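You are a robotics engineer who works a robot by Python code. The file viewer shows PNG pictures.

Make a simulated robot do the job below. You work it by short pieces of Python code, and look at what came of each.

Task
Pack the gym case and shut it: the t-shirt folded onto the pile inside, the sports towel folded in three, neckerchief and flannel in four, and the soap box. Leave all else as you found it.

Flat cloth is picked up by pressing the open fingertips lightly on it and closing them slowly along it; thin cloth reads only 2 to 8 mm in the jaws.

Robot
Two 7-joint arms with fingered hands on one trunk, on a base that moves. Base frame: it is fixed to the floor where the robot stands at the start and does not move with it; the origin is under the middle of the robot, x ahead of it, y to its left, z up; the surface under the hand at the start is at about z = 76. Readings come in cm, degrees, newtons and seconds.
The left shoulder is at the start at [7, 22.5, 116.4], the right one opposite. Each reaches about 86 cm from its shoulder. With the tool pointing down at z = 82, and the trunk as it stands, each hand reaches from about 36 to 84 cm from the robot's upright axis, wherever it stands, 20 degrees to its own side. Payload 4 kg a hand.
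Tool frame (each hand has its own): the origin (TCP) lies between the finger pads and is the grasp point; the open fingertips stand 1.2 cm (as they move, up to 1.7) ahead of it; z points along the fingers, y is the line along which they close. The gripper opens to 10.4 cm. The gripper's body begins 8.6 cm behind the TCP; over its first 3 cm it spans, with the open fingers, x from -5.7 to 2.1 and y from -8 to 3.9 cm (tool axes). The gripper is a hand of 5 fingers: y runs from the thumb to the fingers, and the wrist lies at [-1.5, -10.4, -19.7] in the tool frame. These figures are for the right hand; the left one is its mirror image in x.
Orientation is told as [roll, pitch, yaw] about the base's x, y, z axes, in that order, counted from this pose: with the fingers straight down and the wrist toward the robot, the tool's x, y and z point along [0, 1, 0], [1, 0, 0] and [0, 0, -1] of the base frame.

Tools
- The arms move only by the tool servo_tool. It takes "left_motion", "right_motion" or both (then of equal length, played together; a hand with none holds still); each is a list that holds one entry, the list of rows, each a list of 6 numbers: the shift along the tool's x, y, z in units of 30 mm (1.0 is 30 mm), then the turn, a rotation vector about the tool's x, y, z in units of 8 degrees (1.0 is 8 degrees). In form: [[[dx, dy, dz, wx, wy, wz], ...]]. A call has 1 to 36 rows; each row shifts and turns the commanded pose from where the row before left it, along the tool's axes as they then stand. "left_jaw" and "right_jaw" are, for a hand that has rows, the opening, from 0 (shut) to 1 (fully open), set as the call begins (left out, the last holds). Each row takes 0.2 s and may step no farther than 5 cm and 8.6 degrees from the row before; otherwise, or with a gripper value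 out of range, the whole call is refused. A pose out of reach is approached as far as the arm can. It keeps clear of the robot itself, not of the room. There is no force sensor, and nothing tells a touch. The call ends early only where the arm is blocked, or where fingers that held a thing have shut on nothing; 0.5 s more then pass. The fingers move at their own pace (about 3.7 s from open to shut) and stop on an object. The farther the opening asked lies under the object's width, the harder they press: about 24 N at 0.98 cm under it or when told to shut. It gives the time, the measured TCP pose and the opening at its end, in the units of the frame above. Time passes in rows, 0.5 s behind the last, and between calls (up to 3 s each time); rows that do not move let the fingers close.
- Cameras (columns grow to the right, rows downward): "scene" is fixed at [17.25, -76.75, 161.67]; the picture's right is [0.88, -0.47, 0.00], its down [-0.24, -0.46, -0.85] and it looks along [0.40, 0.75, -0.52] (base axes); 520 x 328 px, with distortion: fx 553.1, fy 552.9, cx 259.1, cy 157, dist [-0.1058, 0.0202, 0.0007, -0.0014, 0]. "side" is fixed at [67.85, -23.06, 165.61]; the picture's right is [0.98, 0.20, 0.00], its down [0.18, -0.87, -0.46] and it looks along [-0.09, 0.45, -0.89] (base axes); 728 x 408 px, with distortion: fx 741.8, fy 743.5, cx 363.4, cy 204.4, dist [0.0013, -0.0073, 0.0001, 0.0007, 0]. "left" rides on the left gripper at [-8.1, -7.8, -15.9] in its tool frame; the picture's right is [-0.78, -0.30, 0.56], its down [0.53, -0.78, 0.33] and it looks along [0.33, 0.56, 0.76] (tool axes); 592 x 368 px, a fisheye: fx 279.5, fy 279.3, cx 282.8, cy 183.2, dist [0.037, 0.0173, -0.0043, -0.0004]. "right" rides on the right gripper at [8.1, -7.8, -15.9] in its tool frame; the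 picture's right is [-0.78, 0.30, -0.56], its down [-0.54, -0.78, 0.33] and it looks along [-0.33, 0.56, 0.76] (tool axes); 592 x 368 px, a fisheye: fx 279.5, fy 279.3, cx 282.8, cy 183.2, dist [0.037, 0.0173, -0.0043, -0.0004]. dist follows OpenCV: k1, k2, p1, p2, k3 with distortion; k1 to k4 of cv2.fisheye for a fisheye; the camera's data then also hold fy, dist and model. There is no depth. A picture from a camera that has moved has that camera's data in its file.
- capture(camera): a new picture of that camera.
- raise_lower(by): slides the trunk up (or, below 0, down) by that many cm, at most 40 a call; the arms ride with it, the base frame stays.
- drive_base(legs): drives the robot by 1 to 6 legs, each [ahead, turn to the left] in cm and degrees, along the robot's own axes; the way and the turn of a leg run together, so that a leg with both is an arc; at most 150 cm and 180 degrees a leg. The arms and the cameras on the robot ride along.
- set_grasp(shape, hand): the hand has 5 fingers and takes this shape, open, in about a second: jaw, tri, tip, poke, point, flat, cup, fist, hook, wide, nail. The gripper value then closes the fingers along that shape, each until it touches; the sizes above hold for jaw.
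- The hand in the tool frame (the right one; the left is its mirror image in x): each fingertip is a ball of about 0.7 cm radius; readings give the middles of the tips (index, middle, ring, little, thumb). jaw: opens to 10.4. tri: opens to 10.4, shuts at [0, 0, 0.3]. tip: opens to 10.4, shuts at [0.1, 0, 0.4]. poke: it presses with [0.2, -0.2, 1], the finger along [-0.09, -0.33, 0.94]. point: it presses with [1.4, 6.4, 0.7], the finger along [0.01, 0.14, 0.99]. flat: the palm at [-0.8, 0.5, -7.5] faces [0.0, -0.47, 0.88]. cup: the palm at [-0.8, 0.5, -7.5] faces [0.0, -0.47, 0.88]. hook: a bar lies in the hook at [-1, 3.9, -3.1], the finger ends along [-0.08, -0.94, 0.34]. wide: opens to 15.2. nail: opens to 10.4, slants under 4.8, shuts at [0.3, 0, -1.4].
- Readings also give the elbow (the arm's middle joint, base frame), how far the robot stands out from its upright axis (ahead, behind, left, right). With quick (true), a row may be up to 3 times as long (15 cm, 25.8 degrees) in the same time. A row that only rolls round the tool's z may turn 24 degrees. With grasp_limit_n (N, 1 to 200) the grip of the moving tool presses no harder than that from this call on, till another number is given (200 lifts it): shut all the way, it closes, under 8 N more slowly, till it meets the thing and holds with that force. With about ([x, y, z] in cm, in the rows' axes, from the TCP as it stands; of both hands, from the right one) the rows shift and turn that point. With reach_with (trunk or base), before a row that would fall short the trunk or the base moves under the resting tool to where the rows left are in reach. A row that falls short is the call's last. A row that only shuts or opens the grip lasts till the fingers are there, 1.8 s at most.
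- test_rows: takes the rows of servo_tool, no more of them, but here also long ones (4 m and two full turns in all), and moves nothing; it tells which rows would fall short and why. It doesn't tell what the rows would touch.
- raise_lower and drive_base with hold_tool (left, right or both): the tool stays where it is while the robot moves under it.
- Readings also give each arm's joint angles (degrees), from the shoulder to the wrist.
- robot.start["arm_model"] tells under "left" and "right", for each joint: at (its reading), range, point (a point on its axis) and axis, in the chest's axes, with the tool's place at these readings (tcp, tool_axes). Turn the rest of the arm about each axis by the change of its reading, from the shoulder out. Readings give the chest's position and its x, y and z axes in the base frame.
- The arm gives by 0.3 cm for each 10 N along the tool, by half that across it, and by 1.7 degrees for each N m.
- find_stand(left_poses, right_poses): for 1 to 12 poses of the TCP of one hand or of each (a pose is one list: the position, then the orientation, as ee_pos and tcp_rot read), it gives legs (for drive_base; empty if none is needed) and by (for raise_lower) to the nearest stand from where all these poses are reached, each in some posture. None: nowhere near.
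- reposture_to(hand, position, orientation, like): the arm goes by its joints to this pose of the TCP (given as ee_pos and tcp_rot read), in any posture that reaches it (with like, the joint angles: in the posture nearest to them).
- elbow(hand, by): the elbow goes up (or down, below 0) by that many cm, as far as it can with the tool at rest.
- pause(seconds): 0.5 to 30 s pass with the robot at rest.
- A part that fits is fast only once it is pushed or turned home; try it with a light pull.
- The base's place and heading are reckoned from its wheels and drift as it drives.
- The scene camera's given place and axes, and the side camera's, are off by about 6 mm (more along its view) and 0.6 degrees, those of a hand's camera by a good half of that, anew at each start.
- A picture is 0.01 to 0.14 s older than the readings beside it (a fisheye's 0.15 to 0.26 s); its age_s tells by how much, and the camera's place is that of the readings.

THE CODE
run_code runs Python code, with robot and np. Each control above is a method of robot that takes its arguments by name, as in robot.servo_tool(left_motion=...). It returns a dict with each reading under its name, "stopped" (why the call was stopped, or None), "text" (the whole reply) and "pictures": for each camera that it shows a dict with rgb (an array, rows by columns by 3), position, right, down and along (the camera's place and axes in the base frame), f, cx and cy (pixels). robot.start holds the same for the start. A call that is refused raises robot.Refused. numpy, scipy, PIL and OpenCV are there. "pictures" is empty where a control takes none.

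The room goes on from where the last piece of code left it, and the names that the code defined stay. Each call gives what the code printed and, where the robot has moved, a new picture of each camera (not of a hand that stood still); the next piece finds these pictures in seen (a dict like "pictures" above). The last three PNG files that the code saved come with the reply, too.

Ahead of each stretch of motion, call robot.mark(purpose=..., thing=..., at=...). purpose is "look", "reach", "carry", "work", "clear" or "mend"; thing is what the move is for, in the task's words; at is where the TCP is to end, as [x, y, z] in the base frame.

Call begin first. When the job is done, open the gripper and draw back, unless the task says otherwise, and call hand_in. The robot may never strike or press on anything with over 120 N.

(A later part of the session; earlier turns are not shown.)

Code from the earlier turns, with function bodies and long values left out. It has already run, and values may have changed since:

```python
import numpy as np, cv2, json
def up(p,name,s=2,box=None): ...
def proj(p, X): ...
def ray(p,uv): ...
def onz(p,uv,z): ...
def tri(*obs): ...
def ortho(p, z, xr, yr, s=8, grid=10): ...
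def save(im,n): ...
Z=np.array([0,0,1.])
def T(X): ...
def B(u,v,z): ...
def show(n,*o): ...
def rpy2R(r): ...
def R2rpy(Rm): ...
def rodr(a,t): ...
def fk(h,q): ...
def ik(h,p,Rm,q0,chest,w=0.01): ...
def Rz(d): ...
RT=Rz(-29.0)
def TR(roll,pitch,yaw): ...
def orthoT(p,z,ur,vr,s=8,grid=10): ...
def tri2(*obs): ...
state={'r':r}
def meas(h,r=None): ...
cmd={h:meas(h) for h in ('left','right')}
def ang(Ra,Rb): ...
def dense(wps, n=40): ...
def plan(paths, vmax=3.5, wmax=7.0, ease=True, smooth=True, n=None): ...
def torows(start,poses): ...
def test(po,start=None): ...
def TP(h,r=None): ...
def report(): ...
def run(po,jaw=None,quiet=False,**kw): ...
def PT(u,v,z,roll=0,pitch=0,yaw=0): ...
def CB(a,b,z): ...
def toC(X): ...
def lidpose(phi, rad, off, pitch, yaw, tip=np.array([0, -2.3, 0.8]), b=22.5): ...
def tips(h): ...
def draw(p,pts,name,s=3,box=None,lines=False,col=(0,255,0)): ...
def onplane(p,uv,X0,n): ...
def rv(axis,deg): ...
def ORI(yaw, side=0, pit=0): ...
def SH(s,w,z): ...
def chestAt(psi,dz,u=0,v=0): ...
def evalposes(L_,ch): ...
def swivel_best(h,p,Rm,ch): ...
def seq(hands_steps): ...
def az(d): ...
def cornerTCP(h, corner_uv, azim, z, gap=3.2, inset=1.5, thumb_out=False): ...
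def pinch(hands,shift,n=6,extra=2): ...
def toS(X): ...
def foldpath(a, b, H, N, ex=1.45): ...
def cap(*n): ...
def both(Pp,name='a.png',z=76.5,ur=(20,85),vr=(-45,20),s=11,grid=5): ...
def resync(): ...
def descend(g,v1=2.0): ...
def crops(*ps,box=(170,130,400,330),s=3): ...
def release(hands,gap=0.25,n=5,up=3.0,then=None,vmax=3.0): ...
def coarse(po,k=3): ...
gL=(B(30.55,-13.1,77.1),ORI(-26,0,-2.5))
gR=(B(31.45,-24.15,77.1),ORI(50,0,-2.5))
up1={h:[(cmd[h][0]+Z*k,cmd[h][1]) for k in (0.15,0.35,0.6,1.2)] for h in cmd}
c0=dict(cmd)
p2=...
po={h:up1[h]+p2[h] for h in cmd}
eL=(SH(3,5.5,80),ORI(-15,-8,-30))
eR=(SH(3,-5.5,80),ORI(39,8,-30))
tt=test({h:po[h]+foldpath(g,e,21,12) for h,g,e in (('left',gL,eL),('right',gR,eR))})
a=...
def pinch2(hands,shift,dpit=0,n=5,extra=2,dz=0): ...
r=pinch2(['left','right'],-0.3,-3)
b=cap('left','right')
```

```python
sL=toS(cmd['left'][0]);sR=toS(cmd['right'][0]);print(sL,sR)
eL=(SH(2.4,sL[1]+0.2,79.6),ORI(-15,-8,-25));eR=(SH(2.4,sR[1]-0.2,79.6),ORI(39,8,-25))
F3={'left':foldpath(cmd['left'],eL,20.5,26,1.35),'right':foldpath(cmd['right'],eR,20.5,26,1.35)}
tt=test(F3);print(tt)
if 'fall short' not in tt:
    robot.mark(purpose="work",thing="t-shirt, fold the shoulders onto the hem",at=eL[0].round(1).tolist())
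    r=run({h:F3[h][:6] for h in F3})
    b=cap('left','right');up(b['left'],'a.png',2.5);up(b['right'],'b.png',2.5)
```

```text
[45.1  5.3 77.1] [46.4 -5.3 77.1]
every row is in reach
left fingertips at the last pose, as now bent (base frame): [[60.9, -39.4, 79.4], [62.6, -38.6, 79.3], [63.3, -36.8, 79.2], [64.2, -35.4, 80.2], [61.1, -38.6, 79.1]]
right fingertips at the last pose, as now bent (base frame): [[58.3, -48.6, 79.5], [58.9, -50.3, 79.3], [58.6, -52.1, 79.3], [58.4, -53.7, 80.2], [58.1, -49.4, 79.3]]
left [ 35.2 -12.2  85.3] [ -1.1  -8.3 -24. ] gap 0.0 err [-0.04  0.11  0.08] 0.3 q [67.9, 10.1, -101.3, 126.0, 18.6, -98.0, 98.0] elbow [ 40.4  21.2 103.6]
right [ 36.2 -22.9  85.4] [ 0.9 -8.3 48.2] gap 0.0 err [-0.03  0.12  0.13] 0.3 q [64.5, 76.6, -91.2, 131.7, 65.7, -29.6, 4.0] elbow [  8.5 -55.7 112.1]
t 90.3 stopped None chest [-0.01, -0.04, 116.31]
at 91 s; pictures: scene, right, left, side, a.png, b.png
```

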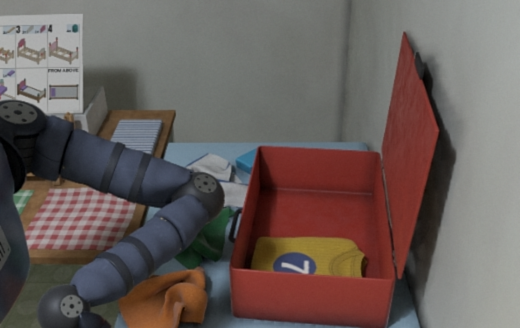

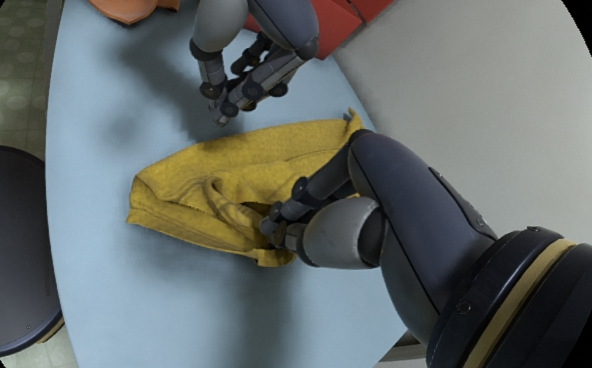

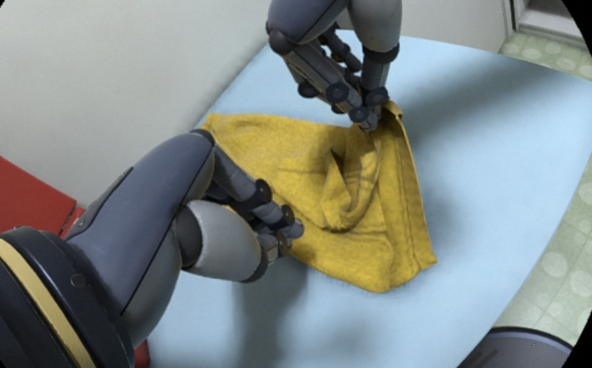

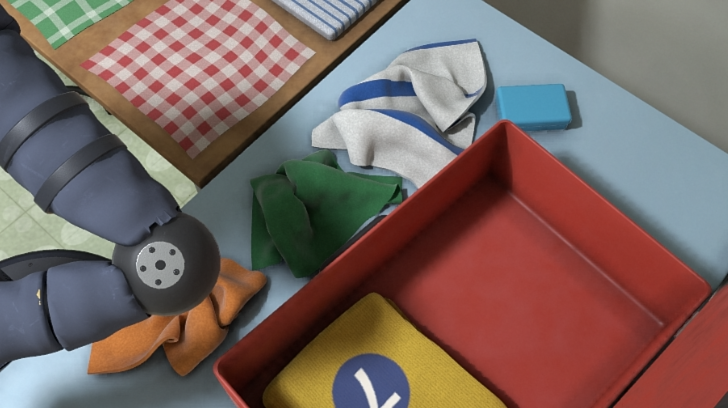

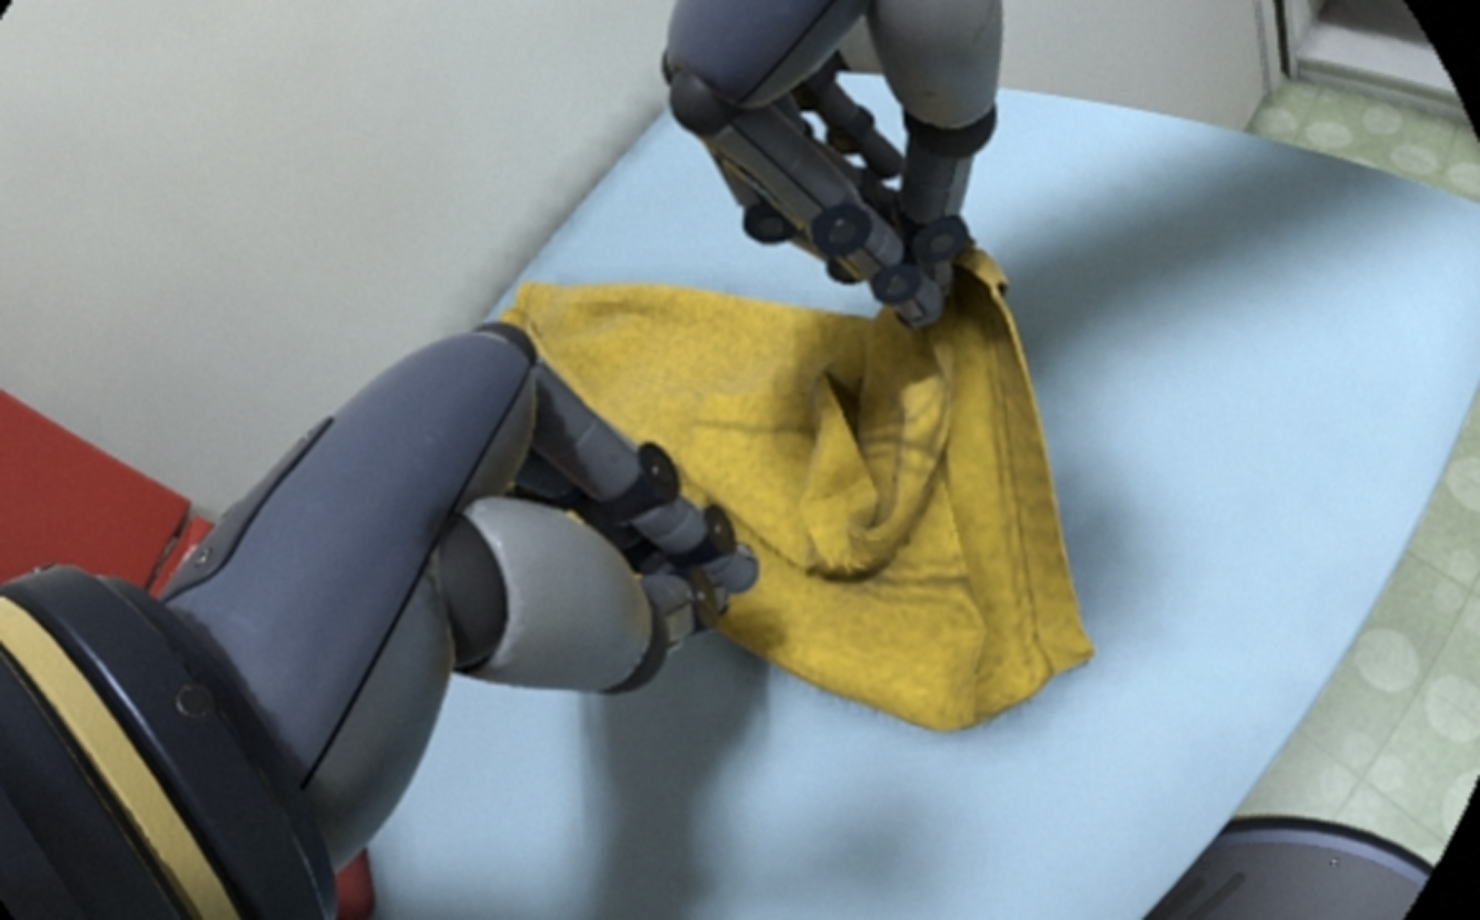

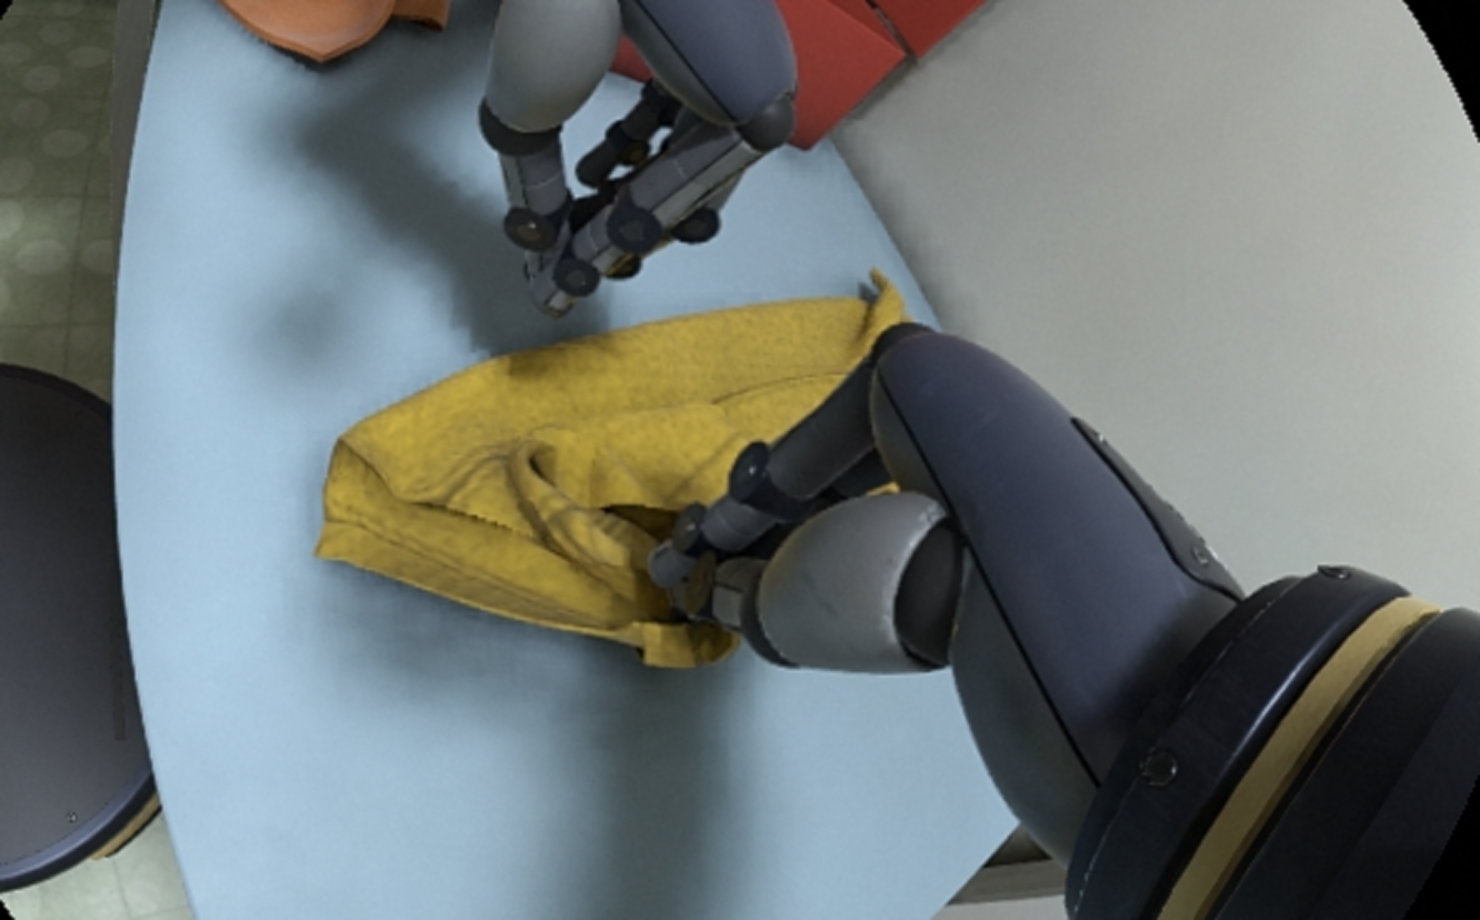

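```python
show('L corner',(b['left'],(384,291)),(b['right'],(137,175)))
show('L collar tip',(b['left'],(437,262)),(b['right'],(126.8,221.5)))
show('R collar tip',(b['left'],(402,115)),(b['right'],(257,265.5)))
both(b,z=76.5,ur=(20,55),vr=(-35,0),s=20)
print(r['left_fingertips'],r['right_fingertips'])
```

```text
L corner [ 19.82 -26.03  76.93] [0.14, 0.14] table [ 30.  -13.2  76.9]
L collar tip [ 15.95 -28.96  77.51] [0.03, 0.03] table [ 28.  -17.6  77.5]
R collar tip [ 18.3  -37.89  84.2 ] [0.2, 0.2] table [ 34.4 -24.3  84.2]
[[-0.67, 0.16, 0.45], [1.22, 0.59, 0.52], [2.79, 0.38, 0.04], [4.3, 0.65, -1.19], [0.26, -0.1, 0.07]] [[0.69, 0.32, 0.32], [-1.14, 0.55, 0.42], [-2.78, 0.05, -0.04], [-4.22, 0.15, -1.2], [-0.04, -0.14, 0.3]]
at 91 s; pictures: a.png
```

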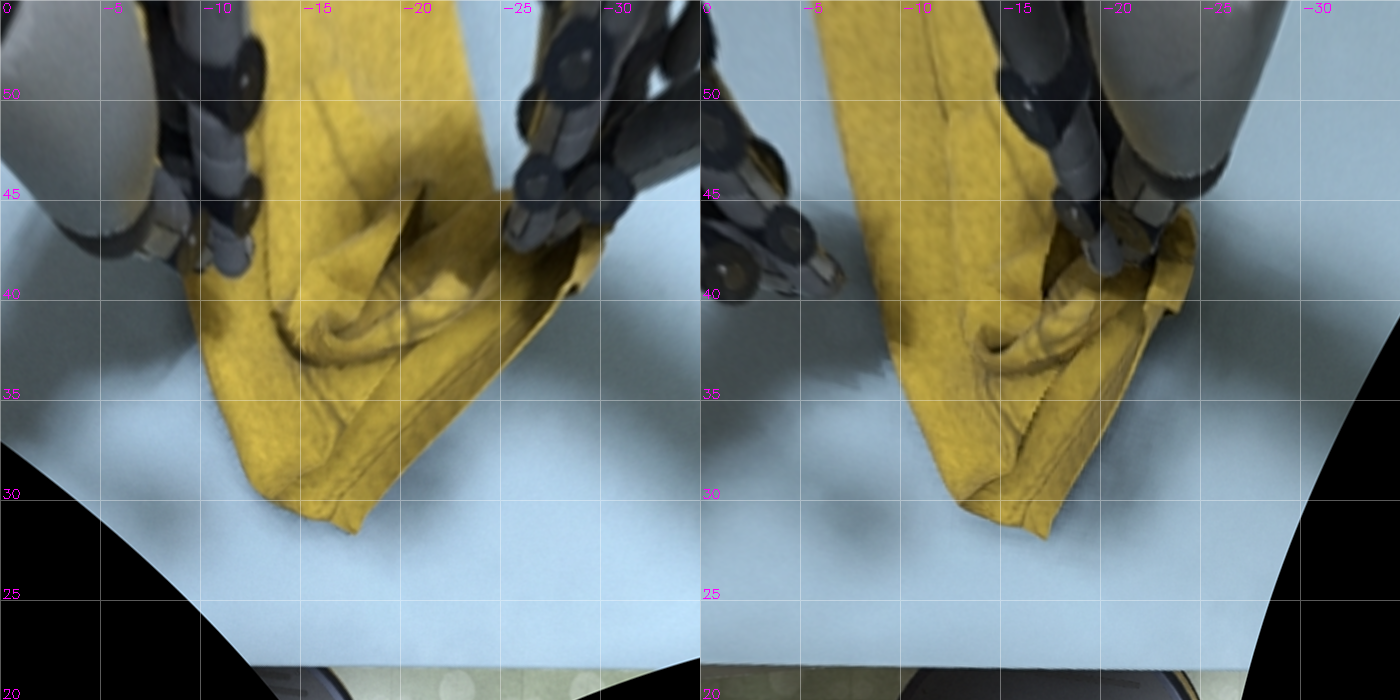

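```python
robot.mark(purpose="mend",thing="t-shirt, shoulders (lay back, pinch again)",at=B(31.2,-24.3,78).round(1).tolist())
po=plan({'right':[(B(32.6,-23.6,81),ORI(50,0,-5)),(B(31.0,-24.0,77.9),ORI(50,0,-5))],'left':[(B(33,-11.5,83),ORI(-24,-3,-3)),(B(32.5,-11.5,82),ORI(-24,-3,-3))]},vmax=1.6)
r=run(po,{'left':0.41},quiet=True)
po,j=release(['right'],0.41,n=5,up=3.5)
r=run(po,j)
b=cap('left','right');both(b,z=76.5,ur=(20,55),vr=(-35,0),s=20)
print(r['left_fingertips'],r['right_fingertips'])
```

```text
left [ 32.5 -11.4  82. ] [ -2.9  -3.  -23.7] gap 4.27 err [ 0.01  0.1  -0.02] 0.2 q [64.1, 10.9, -103.4, 125.8, 18.9, -95.7, 99.9] elbow [ 39.4  21.9 101.6]
right [ 30.9 -23.9  81.5] [-0.2 -5.  50.2] gap 4.18 err [-0.06  0.08  0.07] 0.3 q [56.6, 80.8, -93.6, 135.3, 54.2, -27.3, 6.1] elbow [  5.7 -55.9 112.2]
t 95.7 stopped None chest [0.01, -0.03, 116.29]
[[-0.59, 2.87, 0.41], [1.08, 2.92, 0.42], [2.77, 2.84, -0.01], [4.32, 3.09, -1.17], [-0.05, -2.98, 0.33]] [[0.56, 2.78, 0.39], [-1.12, 2.82, 0.4], [-2.72, 2.85, 0.02], [-4.33, 3.1, -1.21], [0.06, -2.8, 0.36]]
at 96 s; pictures: scene, right, left, side, a.png
```

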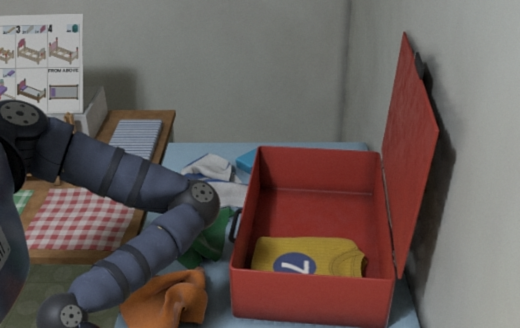

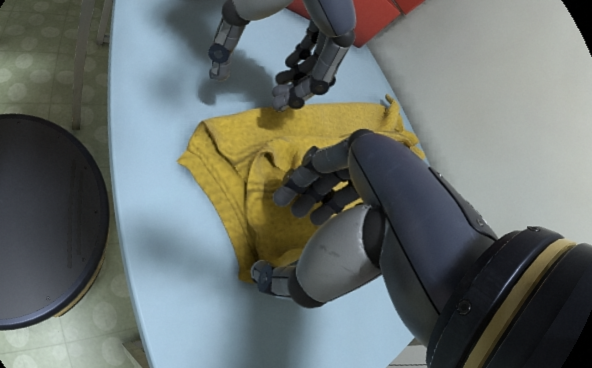

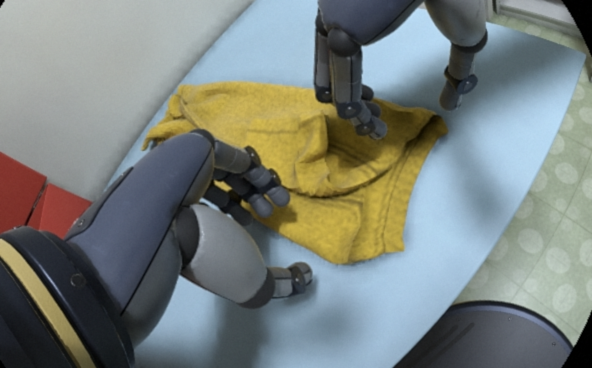

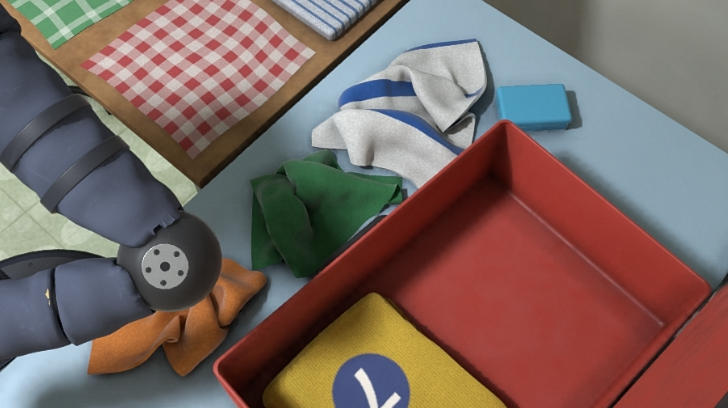

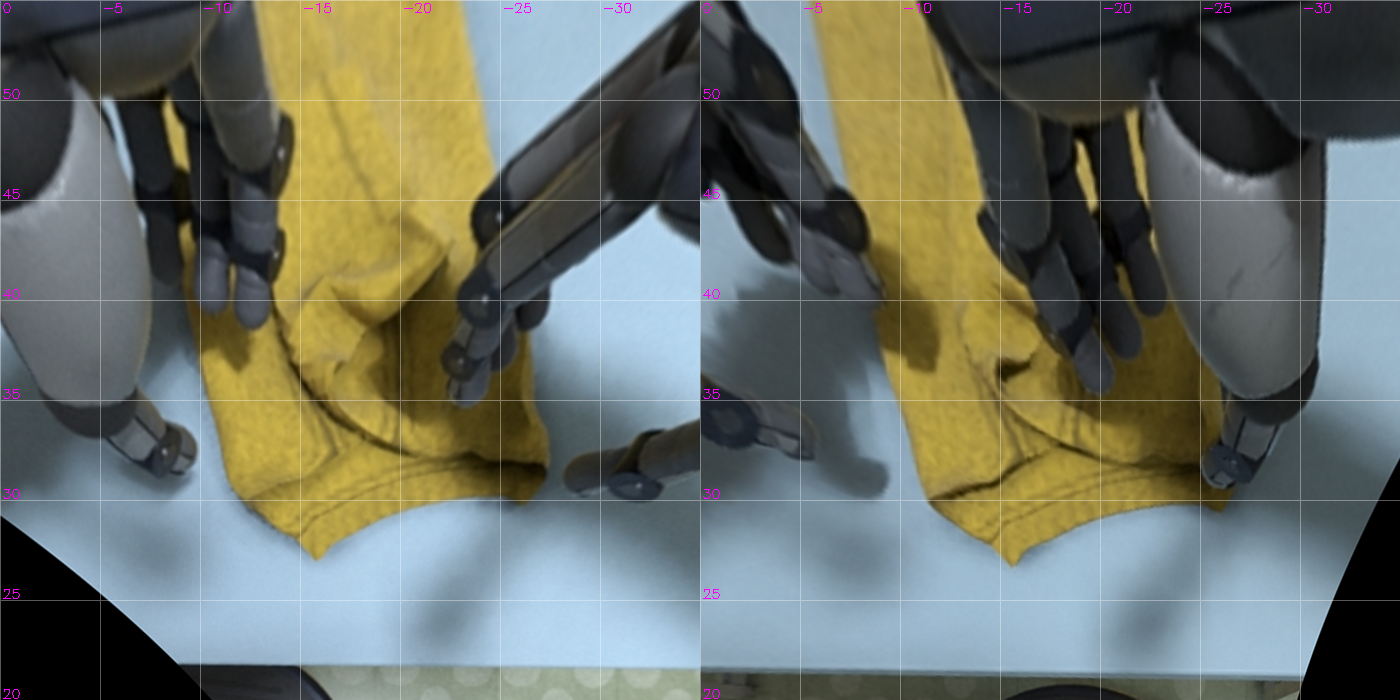

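```python
def thumbTCP(th_uv,yaw,half,z=77.0,pit=-2.5,side=0):
    return (RT@(np.array([th_uv[0],th_uv[1],z])+az(yaw)*half),ORI(yaw,side,pit))
gL=thumbTCP((30.5,-12.5),-21,2.95,77.05);gR=thumbTCP((31.8,-26.0),45,2.8,77.05)
po=seq([({'left':[(gL[0]+Z*2.5,gL[1]),(gL[0]+Z*1.1,gL[1])],'right':[(gR[0]+Z*2.8,gR[1]),(gR[0]+Z*1.1,gR[1])]},dict(vmax=1.5)),({'left':[gL],'right':[gR]},dict(vmax=0.4,ease=False))])
tt=test(po);print(tt)
def hold(h):
    t=np.array(state['r'][h+'_fingertips']);return [round(float(np.linalg.norm(t[4]-t[i])),2) for i in (0,1)]
if 'fall short' not in tt:
    r=run(po)
    for h in cmd: print(h,[(RT.T@t).round(2).tolist() for t in tips(h)])
    a=cap('left','right');save(crops(a['left'],a['right']),'a.png')
```

```text
every row is in reach
left fingertips at the last pose, as now bent (base frame): [[23.9, -30.4, 76.8], [25.2, -29.4, 76.8], [26.5, -28.3, 77.2], [27.8, -27.4, 78.4], [20.6, -25.6, 76.6]]
right fingertips at the last pose, as now bent (base frame): [[20.5, -36.0, 76.8], [20.9, -37.6, 76.8], [21.4, -39.1, 77.2], [22.0, -40.6, 78.4], [15.1, -38.1, 76.6]]
left [ 33.2 -13.5  77.6] [ -0.4  -3.  -21.2] gap 4.2 err [-0.05  0.08  0.5 ] 0.7 q [60.6, 5.9, -106.5, 115.2, 16.1, -94.0, 100.9] elbow [38.3 19.2 99.7]
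right [ 33.8 -23.8  77.5] [-0.1 -2.6 45. ] gap 4.33 err [0.02 0.18 0.46] 0.1 q [52.1, 72.8, -91.6, 127.9, 43.9, -29.8, 17.9] elbow [  9.1 -55.1 109.2]
t 97.6 stopped None chest [-0.07, 0.1, 116.38]
left [[35.69, -15.08, 77.29], [36.34, -13.54, 77.28], [36.86, -11.92, 77.69], [37.6, -10.54, 78.85], [30.57, -12.4, 77.1]]
right [[35.38, -21.47, 77.25], [36.59, -22.63, 77.24], [37.73, -23.75, 77.62], [39.01, -24.75, 78.87], [31.79, -25.77, 77.02]]
at 98 s; pictures: scene, right, left, side, a.png
```

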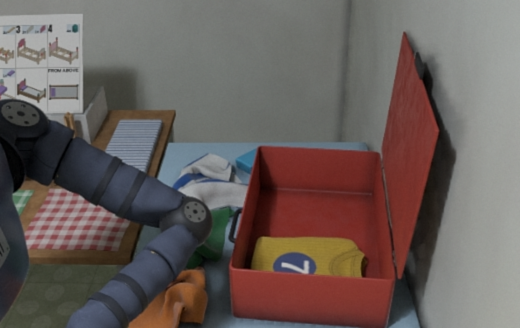

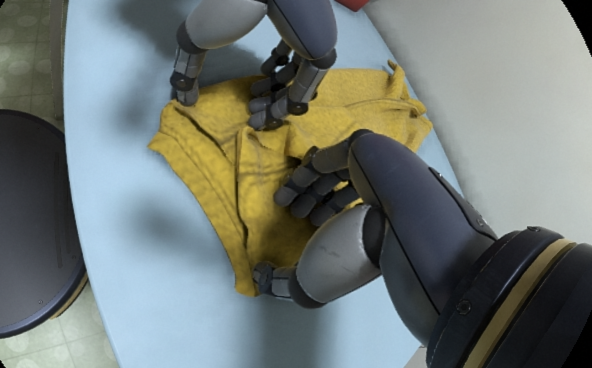

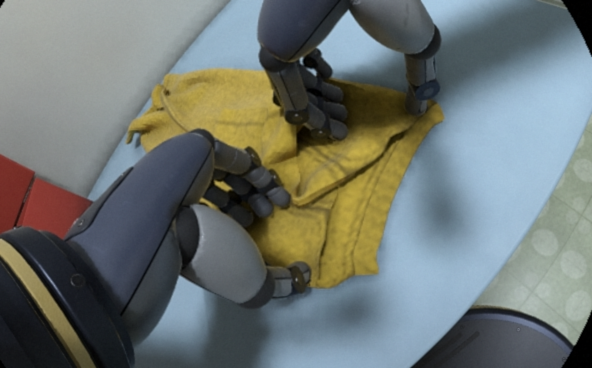

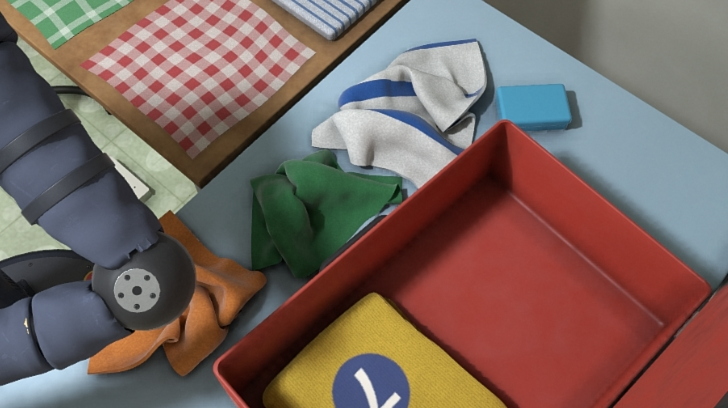

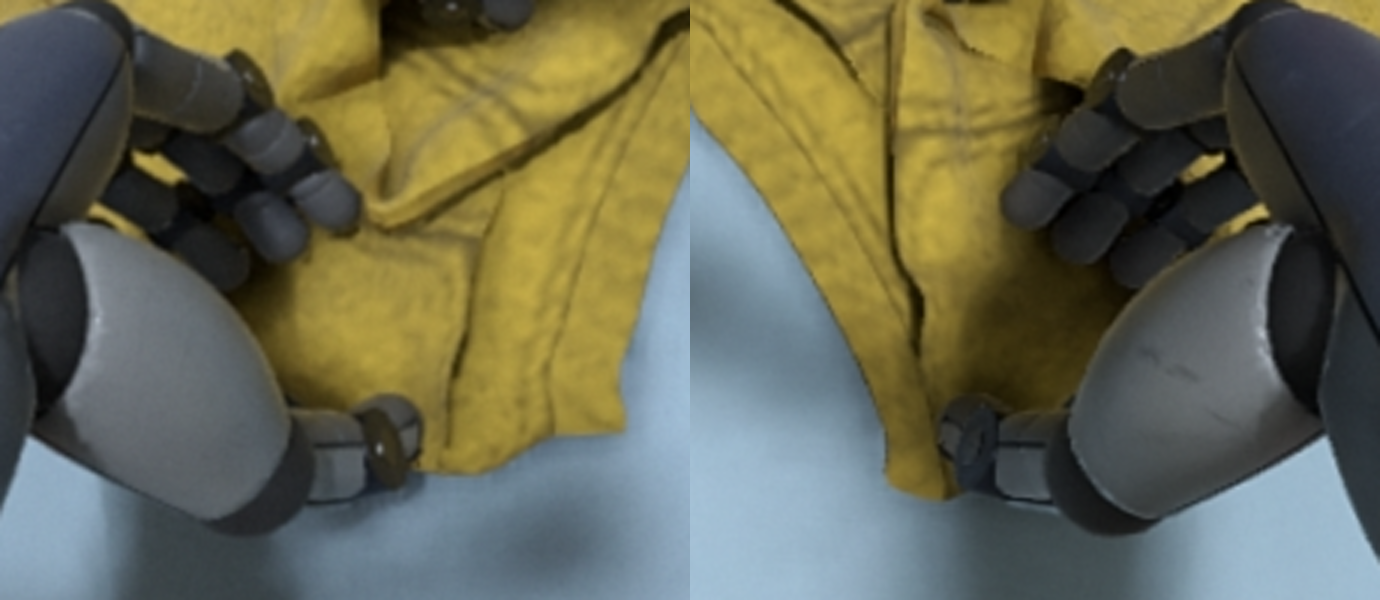

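```python
r=pinch2(['left','right'],-0.4,-5,n=7,extra=3)
print(hold('left'),hold('right'))
b=cap('left','right');save(np.vstack([crops(a['left'],a['right']),crops(b['left'],b['right'])]),'a.png')
```

```text
left [ 33.4 -13.7  77.6] [ -0.3  -7.5 -21.1] gap 0.0 err [-0.19  0.01  0.51] 0.3 q [60.0, 5.3, -108.8, 115.4, 10.6, -95.7, 102.7] elbow [38.1 18.8 99.3]
right [ 34.  -23.6  77.6] [-0.2 -7.3 45.1] gap 0.0 err [-0.1   0.1   0.53] 0.3 q [49.1, 74.3, -90.7, 127.5, 39.6, -23.2, 19.8] elbow [  8.1 -55.2 109.2]
t 100.1 stopped None chest [-0.13, 0.09, 116.35]
left [[-0.63, 0.15, 0.41], [1.19, 0.2, 0.43], [2.81, 0.05, 0.01], [4.24, 0.13, -1.19], [0.0, -1.05, 0.28]]
right [[0.68, 0.26, 0.47], [-0.74, 0.19, 0.35], [-2.82, 0.01, -0.03], [-4.29, 0.21, -1.11], [0.03, -1.38, 0.35]]
[1.36, 1.73] [1.77, 1.75]
at 100 s; pictures: scene, right, left, side, a.png
```

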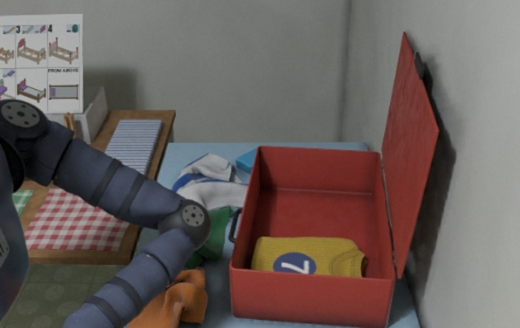

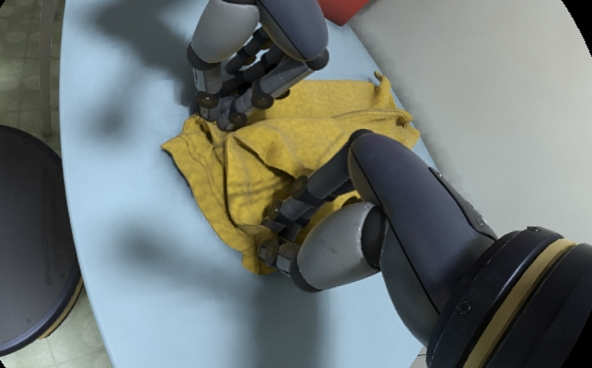

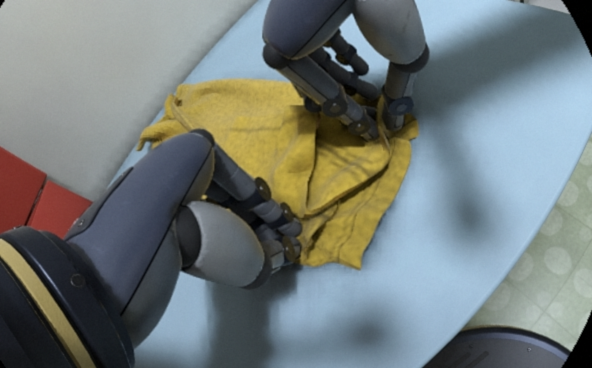

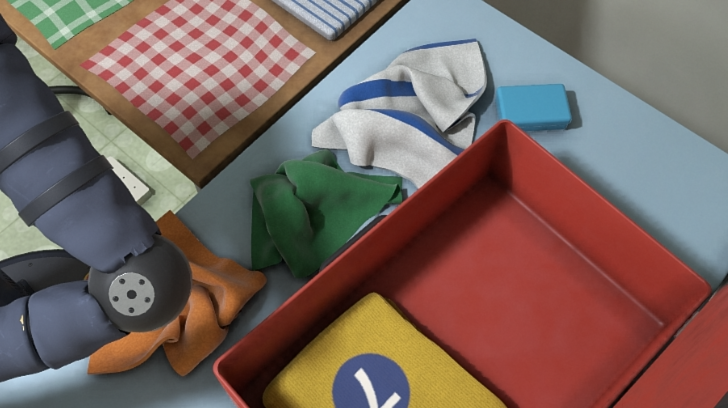

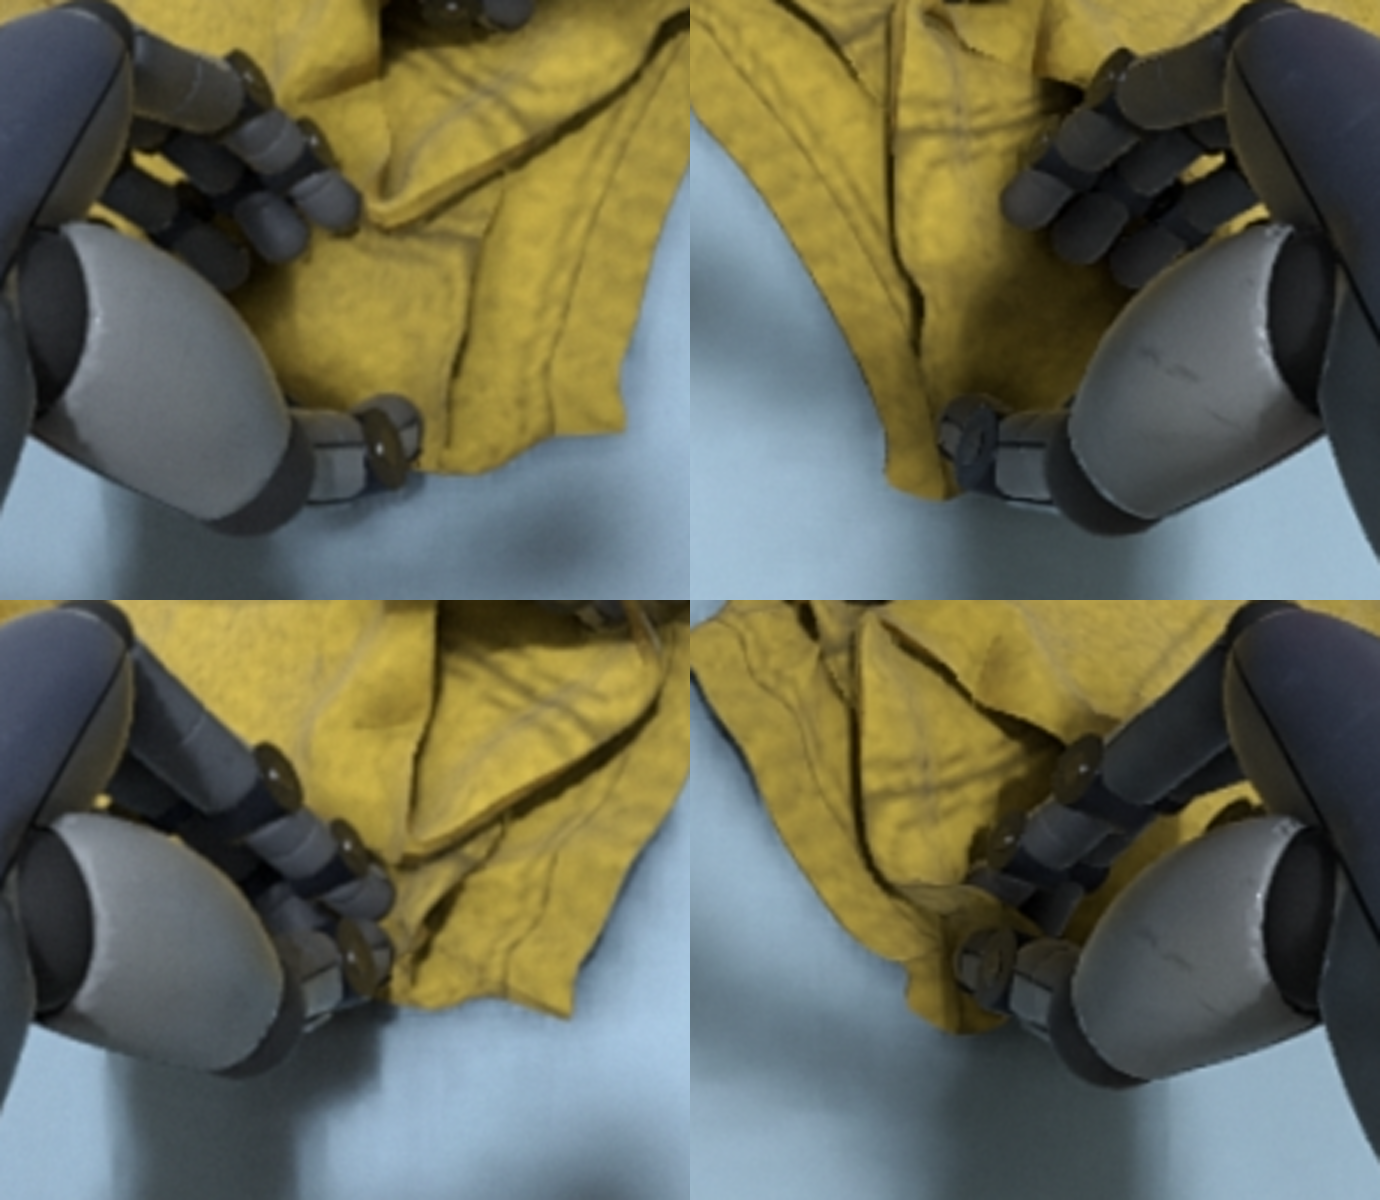

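```python
sL=toS(cmd['left'][0]);sR=toS(cmd['right'][0]);print(sL,sR)
eL=(SH(5.4,sL[1]+0.8,79.6),ORI(-15,-8,-25));eR=(SH(4.2,sR[1]-0.8,79.6),ORI(39,8,-25))
F3={'left':foldpath(cmd['left'],eL,17.5,24,1.35),'right':foldpath(cmd['right'],eR,18.8,24,1.35)}
tt=test(F3);print(tt)
if 'fall short' not in tt:
    robot.mark(purpose="work",thing="t-shirt, fold the shoulders onto the hem",at=eL[0].round(1).tolist())
    r=run({h:F3[h][:6] for h in F3});print(hold('left'),hold('right'))
    b=cap('left','right');up(b['left'],'a.png',2.5);up(b['right'],'b.png',2.5)
```

```text
[42.4  4.3 77. ] [44.  -5.7 77. ]
every row is in reach
left fingertips at the last pose, as now bent (base frame): [[58.2, -39.0, 79.4], [59.4, -37.7, 79.1], [60.3, -36.3, 79.2], [61.2, -34.9, 80.1], [57.8, -37.9, 78.9]]
right fingertips at the last pose, as now bent (base frame): [[56.4, -49.1, 79.4], [56.6, -50.4, 79.1], [56.6, -52.5, 79.2], [56.6, -54.2, 80.2], [55.0, -49.8, 78.8]]
left [ 38.  -12.6  84.9] [ -1.  -10.3 -19.6] gap 0.0 err [-0.03  0.11  0.05] 0.3 q [68.2, 9.8, -101.4, 121.8, 17.2, -97.5, 99.6] elbow [ 40.5  21.1 103.8]
right [ 38.8 -22.7  85.4] [  1.1 -10.4  43.8] gap 0.0 err [-0.04  0.09  0.05] 0.3 q [64.0, 74.0, -90.2, 129.1, 59.6, -28.3, 12.6] elbow [  9.7 -55.5 111.5]
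t 103.0 stopped None chest [-0.02, -0.04, 116.33]
[0.92, 1.16] [1.59, 1.67]
at 103 s; pictures: scene, right, left, side, a.png, b.png
```

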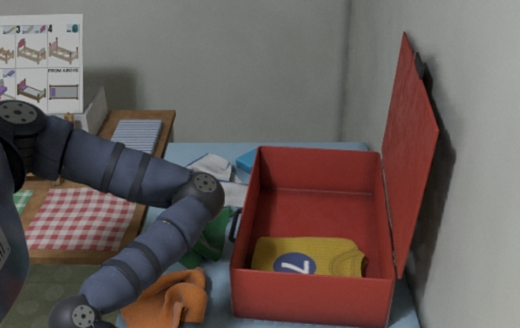

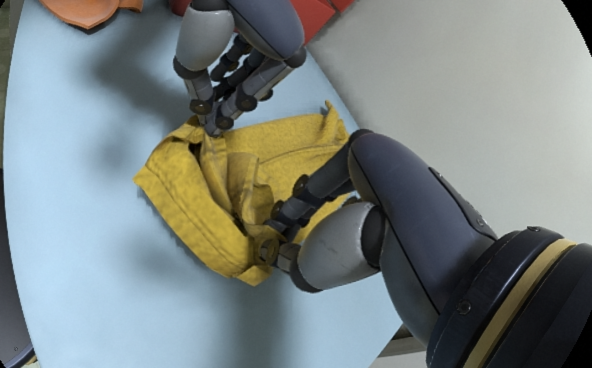

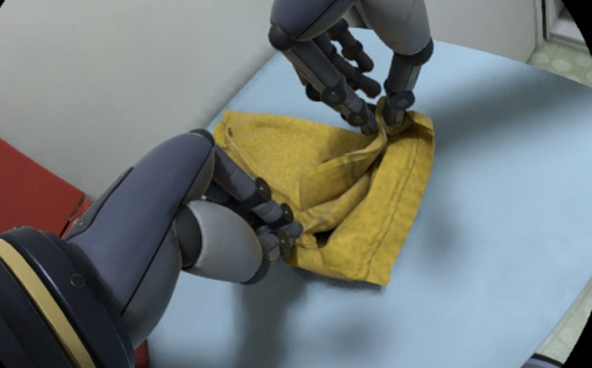

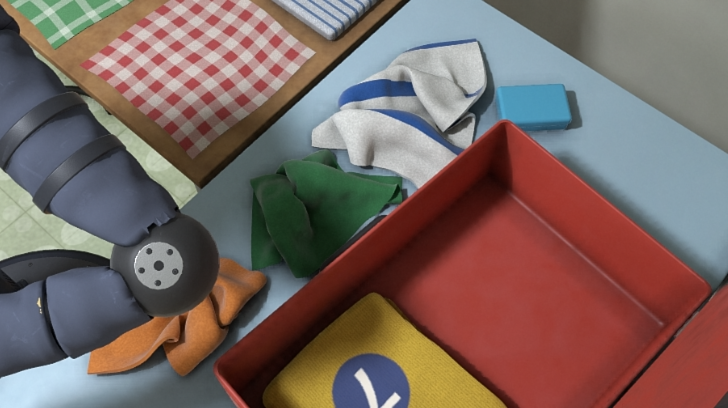

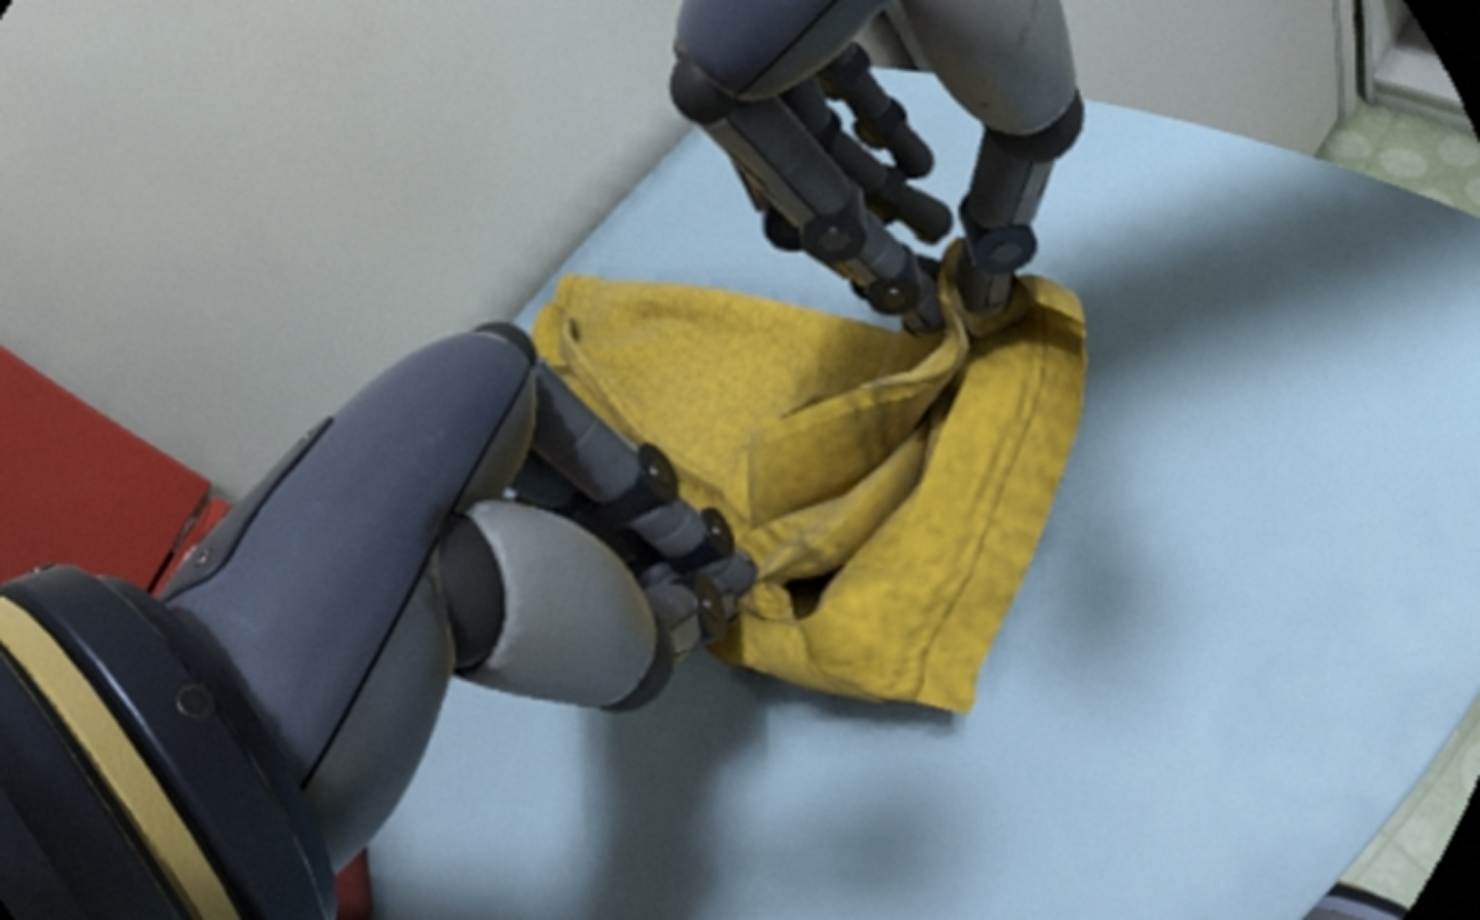

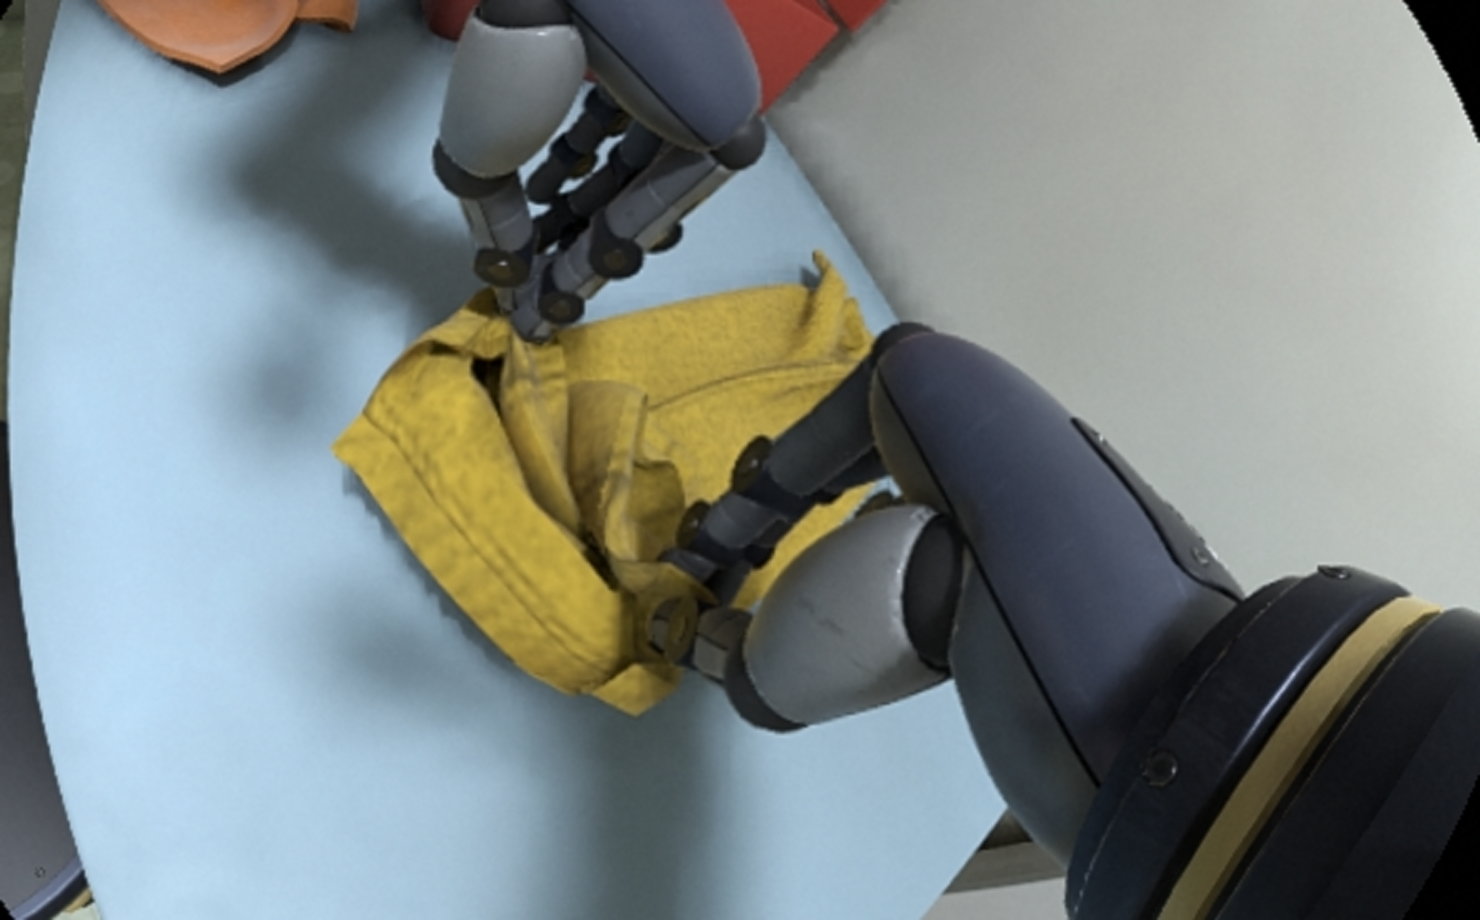

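```python
X=show('L collar tip',(b['left'],(388,284.5)),(b['right'],(133.5,179)));print(toS(X))
X=show('R collar tip',(b['left'],(433.5,134)),(b['right'],(255,286)));print(toS(X))
X=show('hem R',(b['left'],(224,111)),(b['left'],(224.1,111)));print(toS(onz(b['left'],(224,111),76.6)))
print(toS(onz(b['right'],(322,115),76.6)))
print(toS(cmd['left'][0]),toS(cmd['right'][0]))
up(b['left'],'a.png',6,(250,70,460,300));up(b['right'],'b.png',6,(120,90,330,300))
```

```text
L collar tip [ 20.35 -28.49  81.65] [0.04, 0.04] table [ 31.6 -15.1  81.6]
[44.6  3.3 81.6]
R collar tip [ 19.72 -39.75  82.59] [0.36, 0.36] table [ 36.5 -25.2  82.6]
[41.9 -7.6 82.6]
hem R [ 14.33 -26.75  99.28] [0.0, 0.0] table [ 25.5 -16.4  99.3]
[-3.6 -6.9 76.6]
[ 5.6  6.4 76.6]
[37.8  4.4 84.8] [39.1 -5.8 85.4]
at 103 s; pictures: a.png, b.png
```

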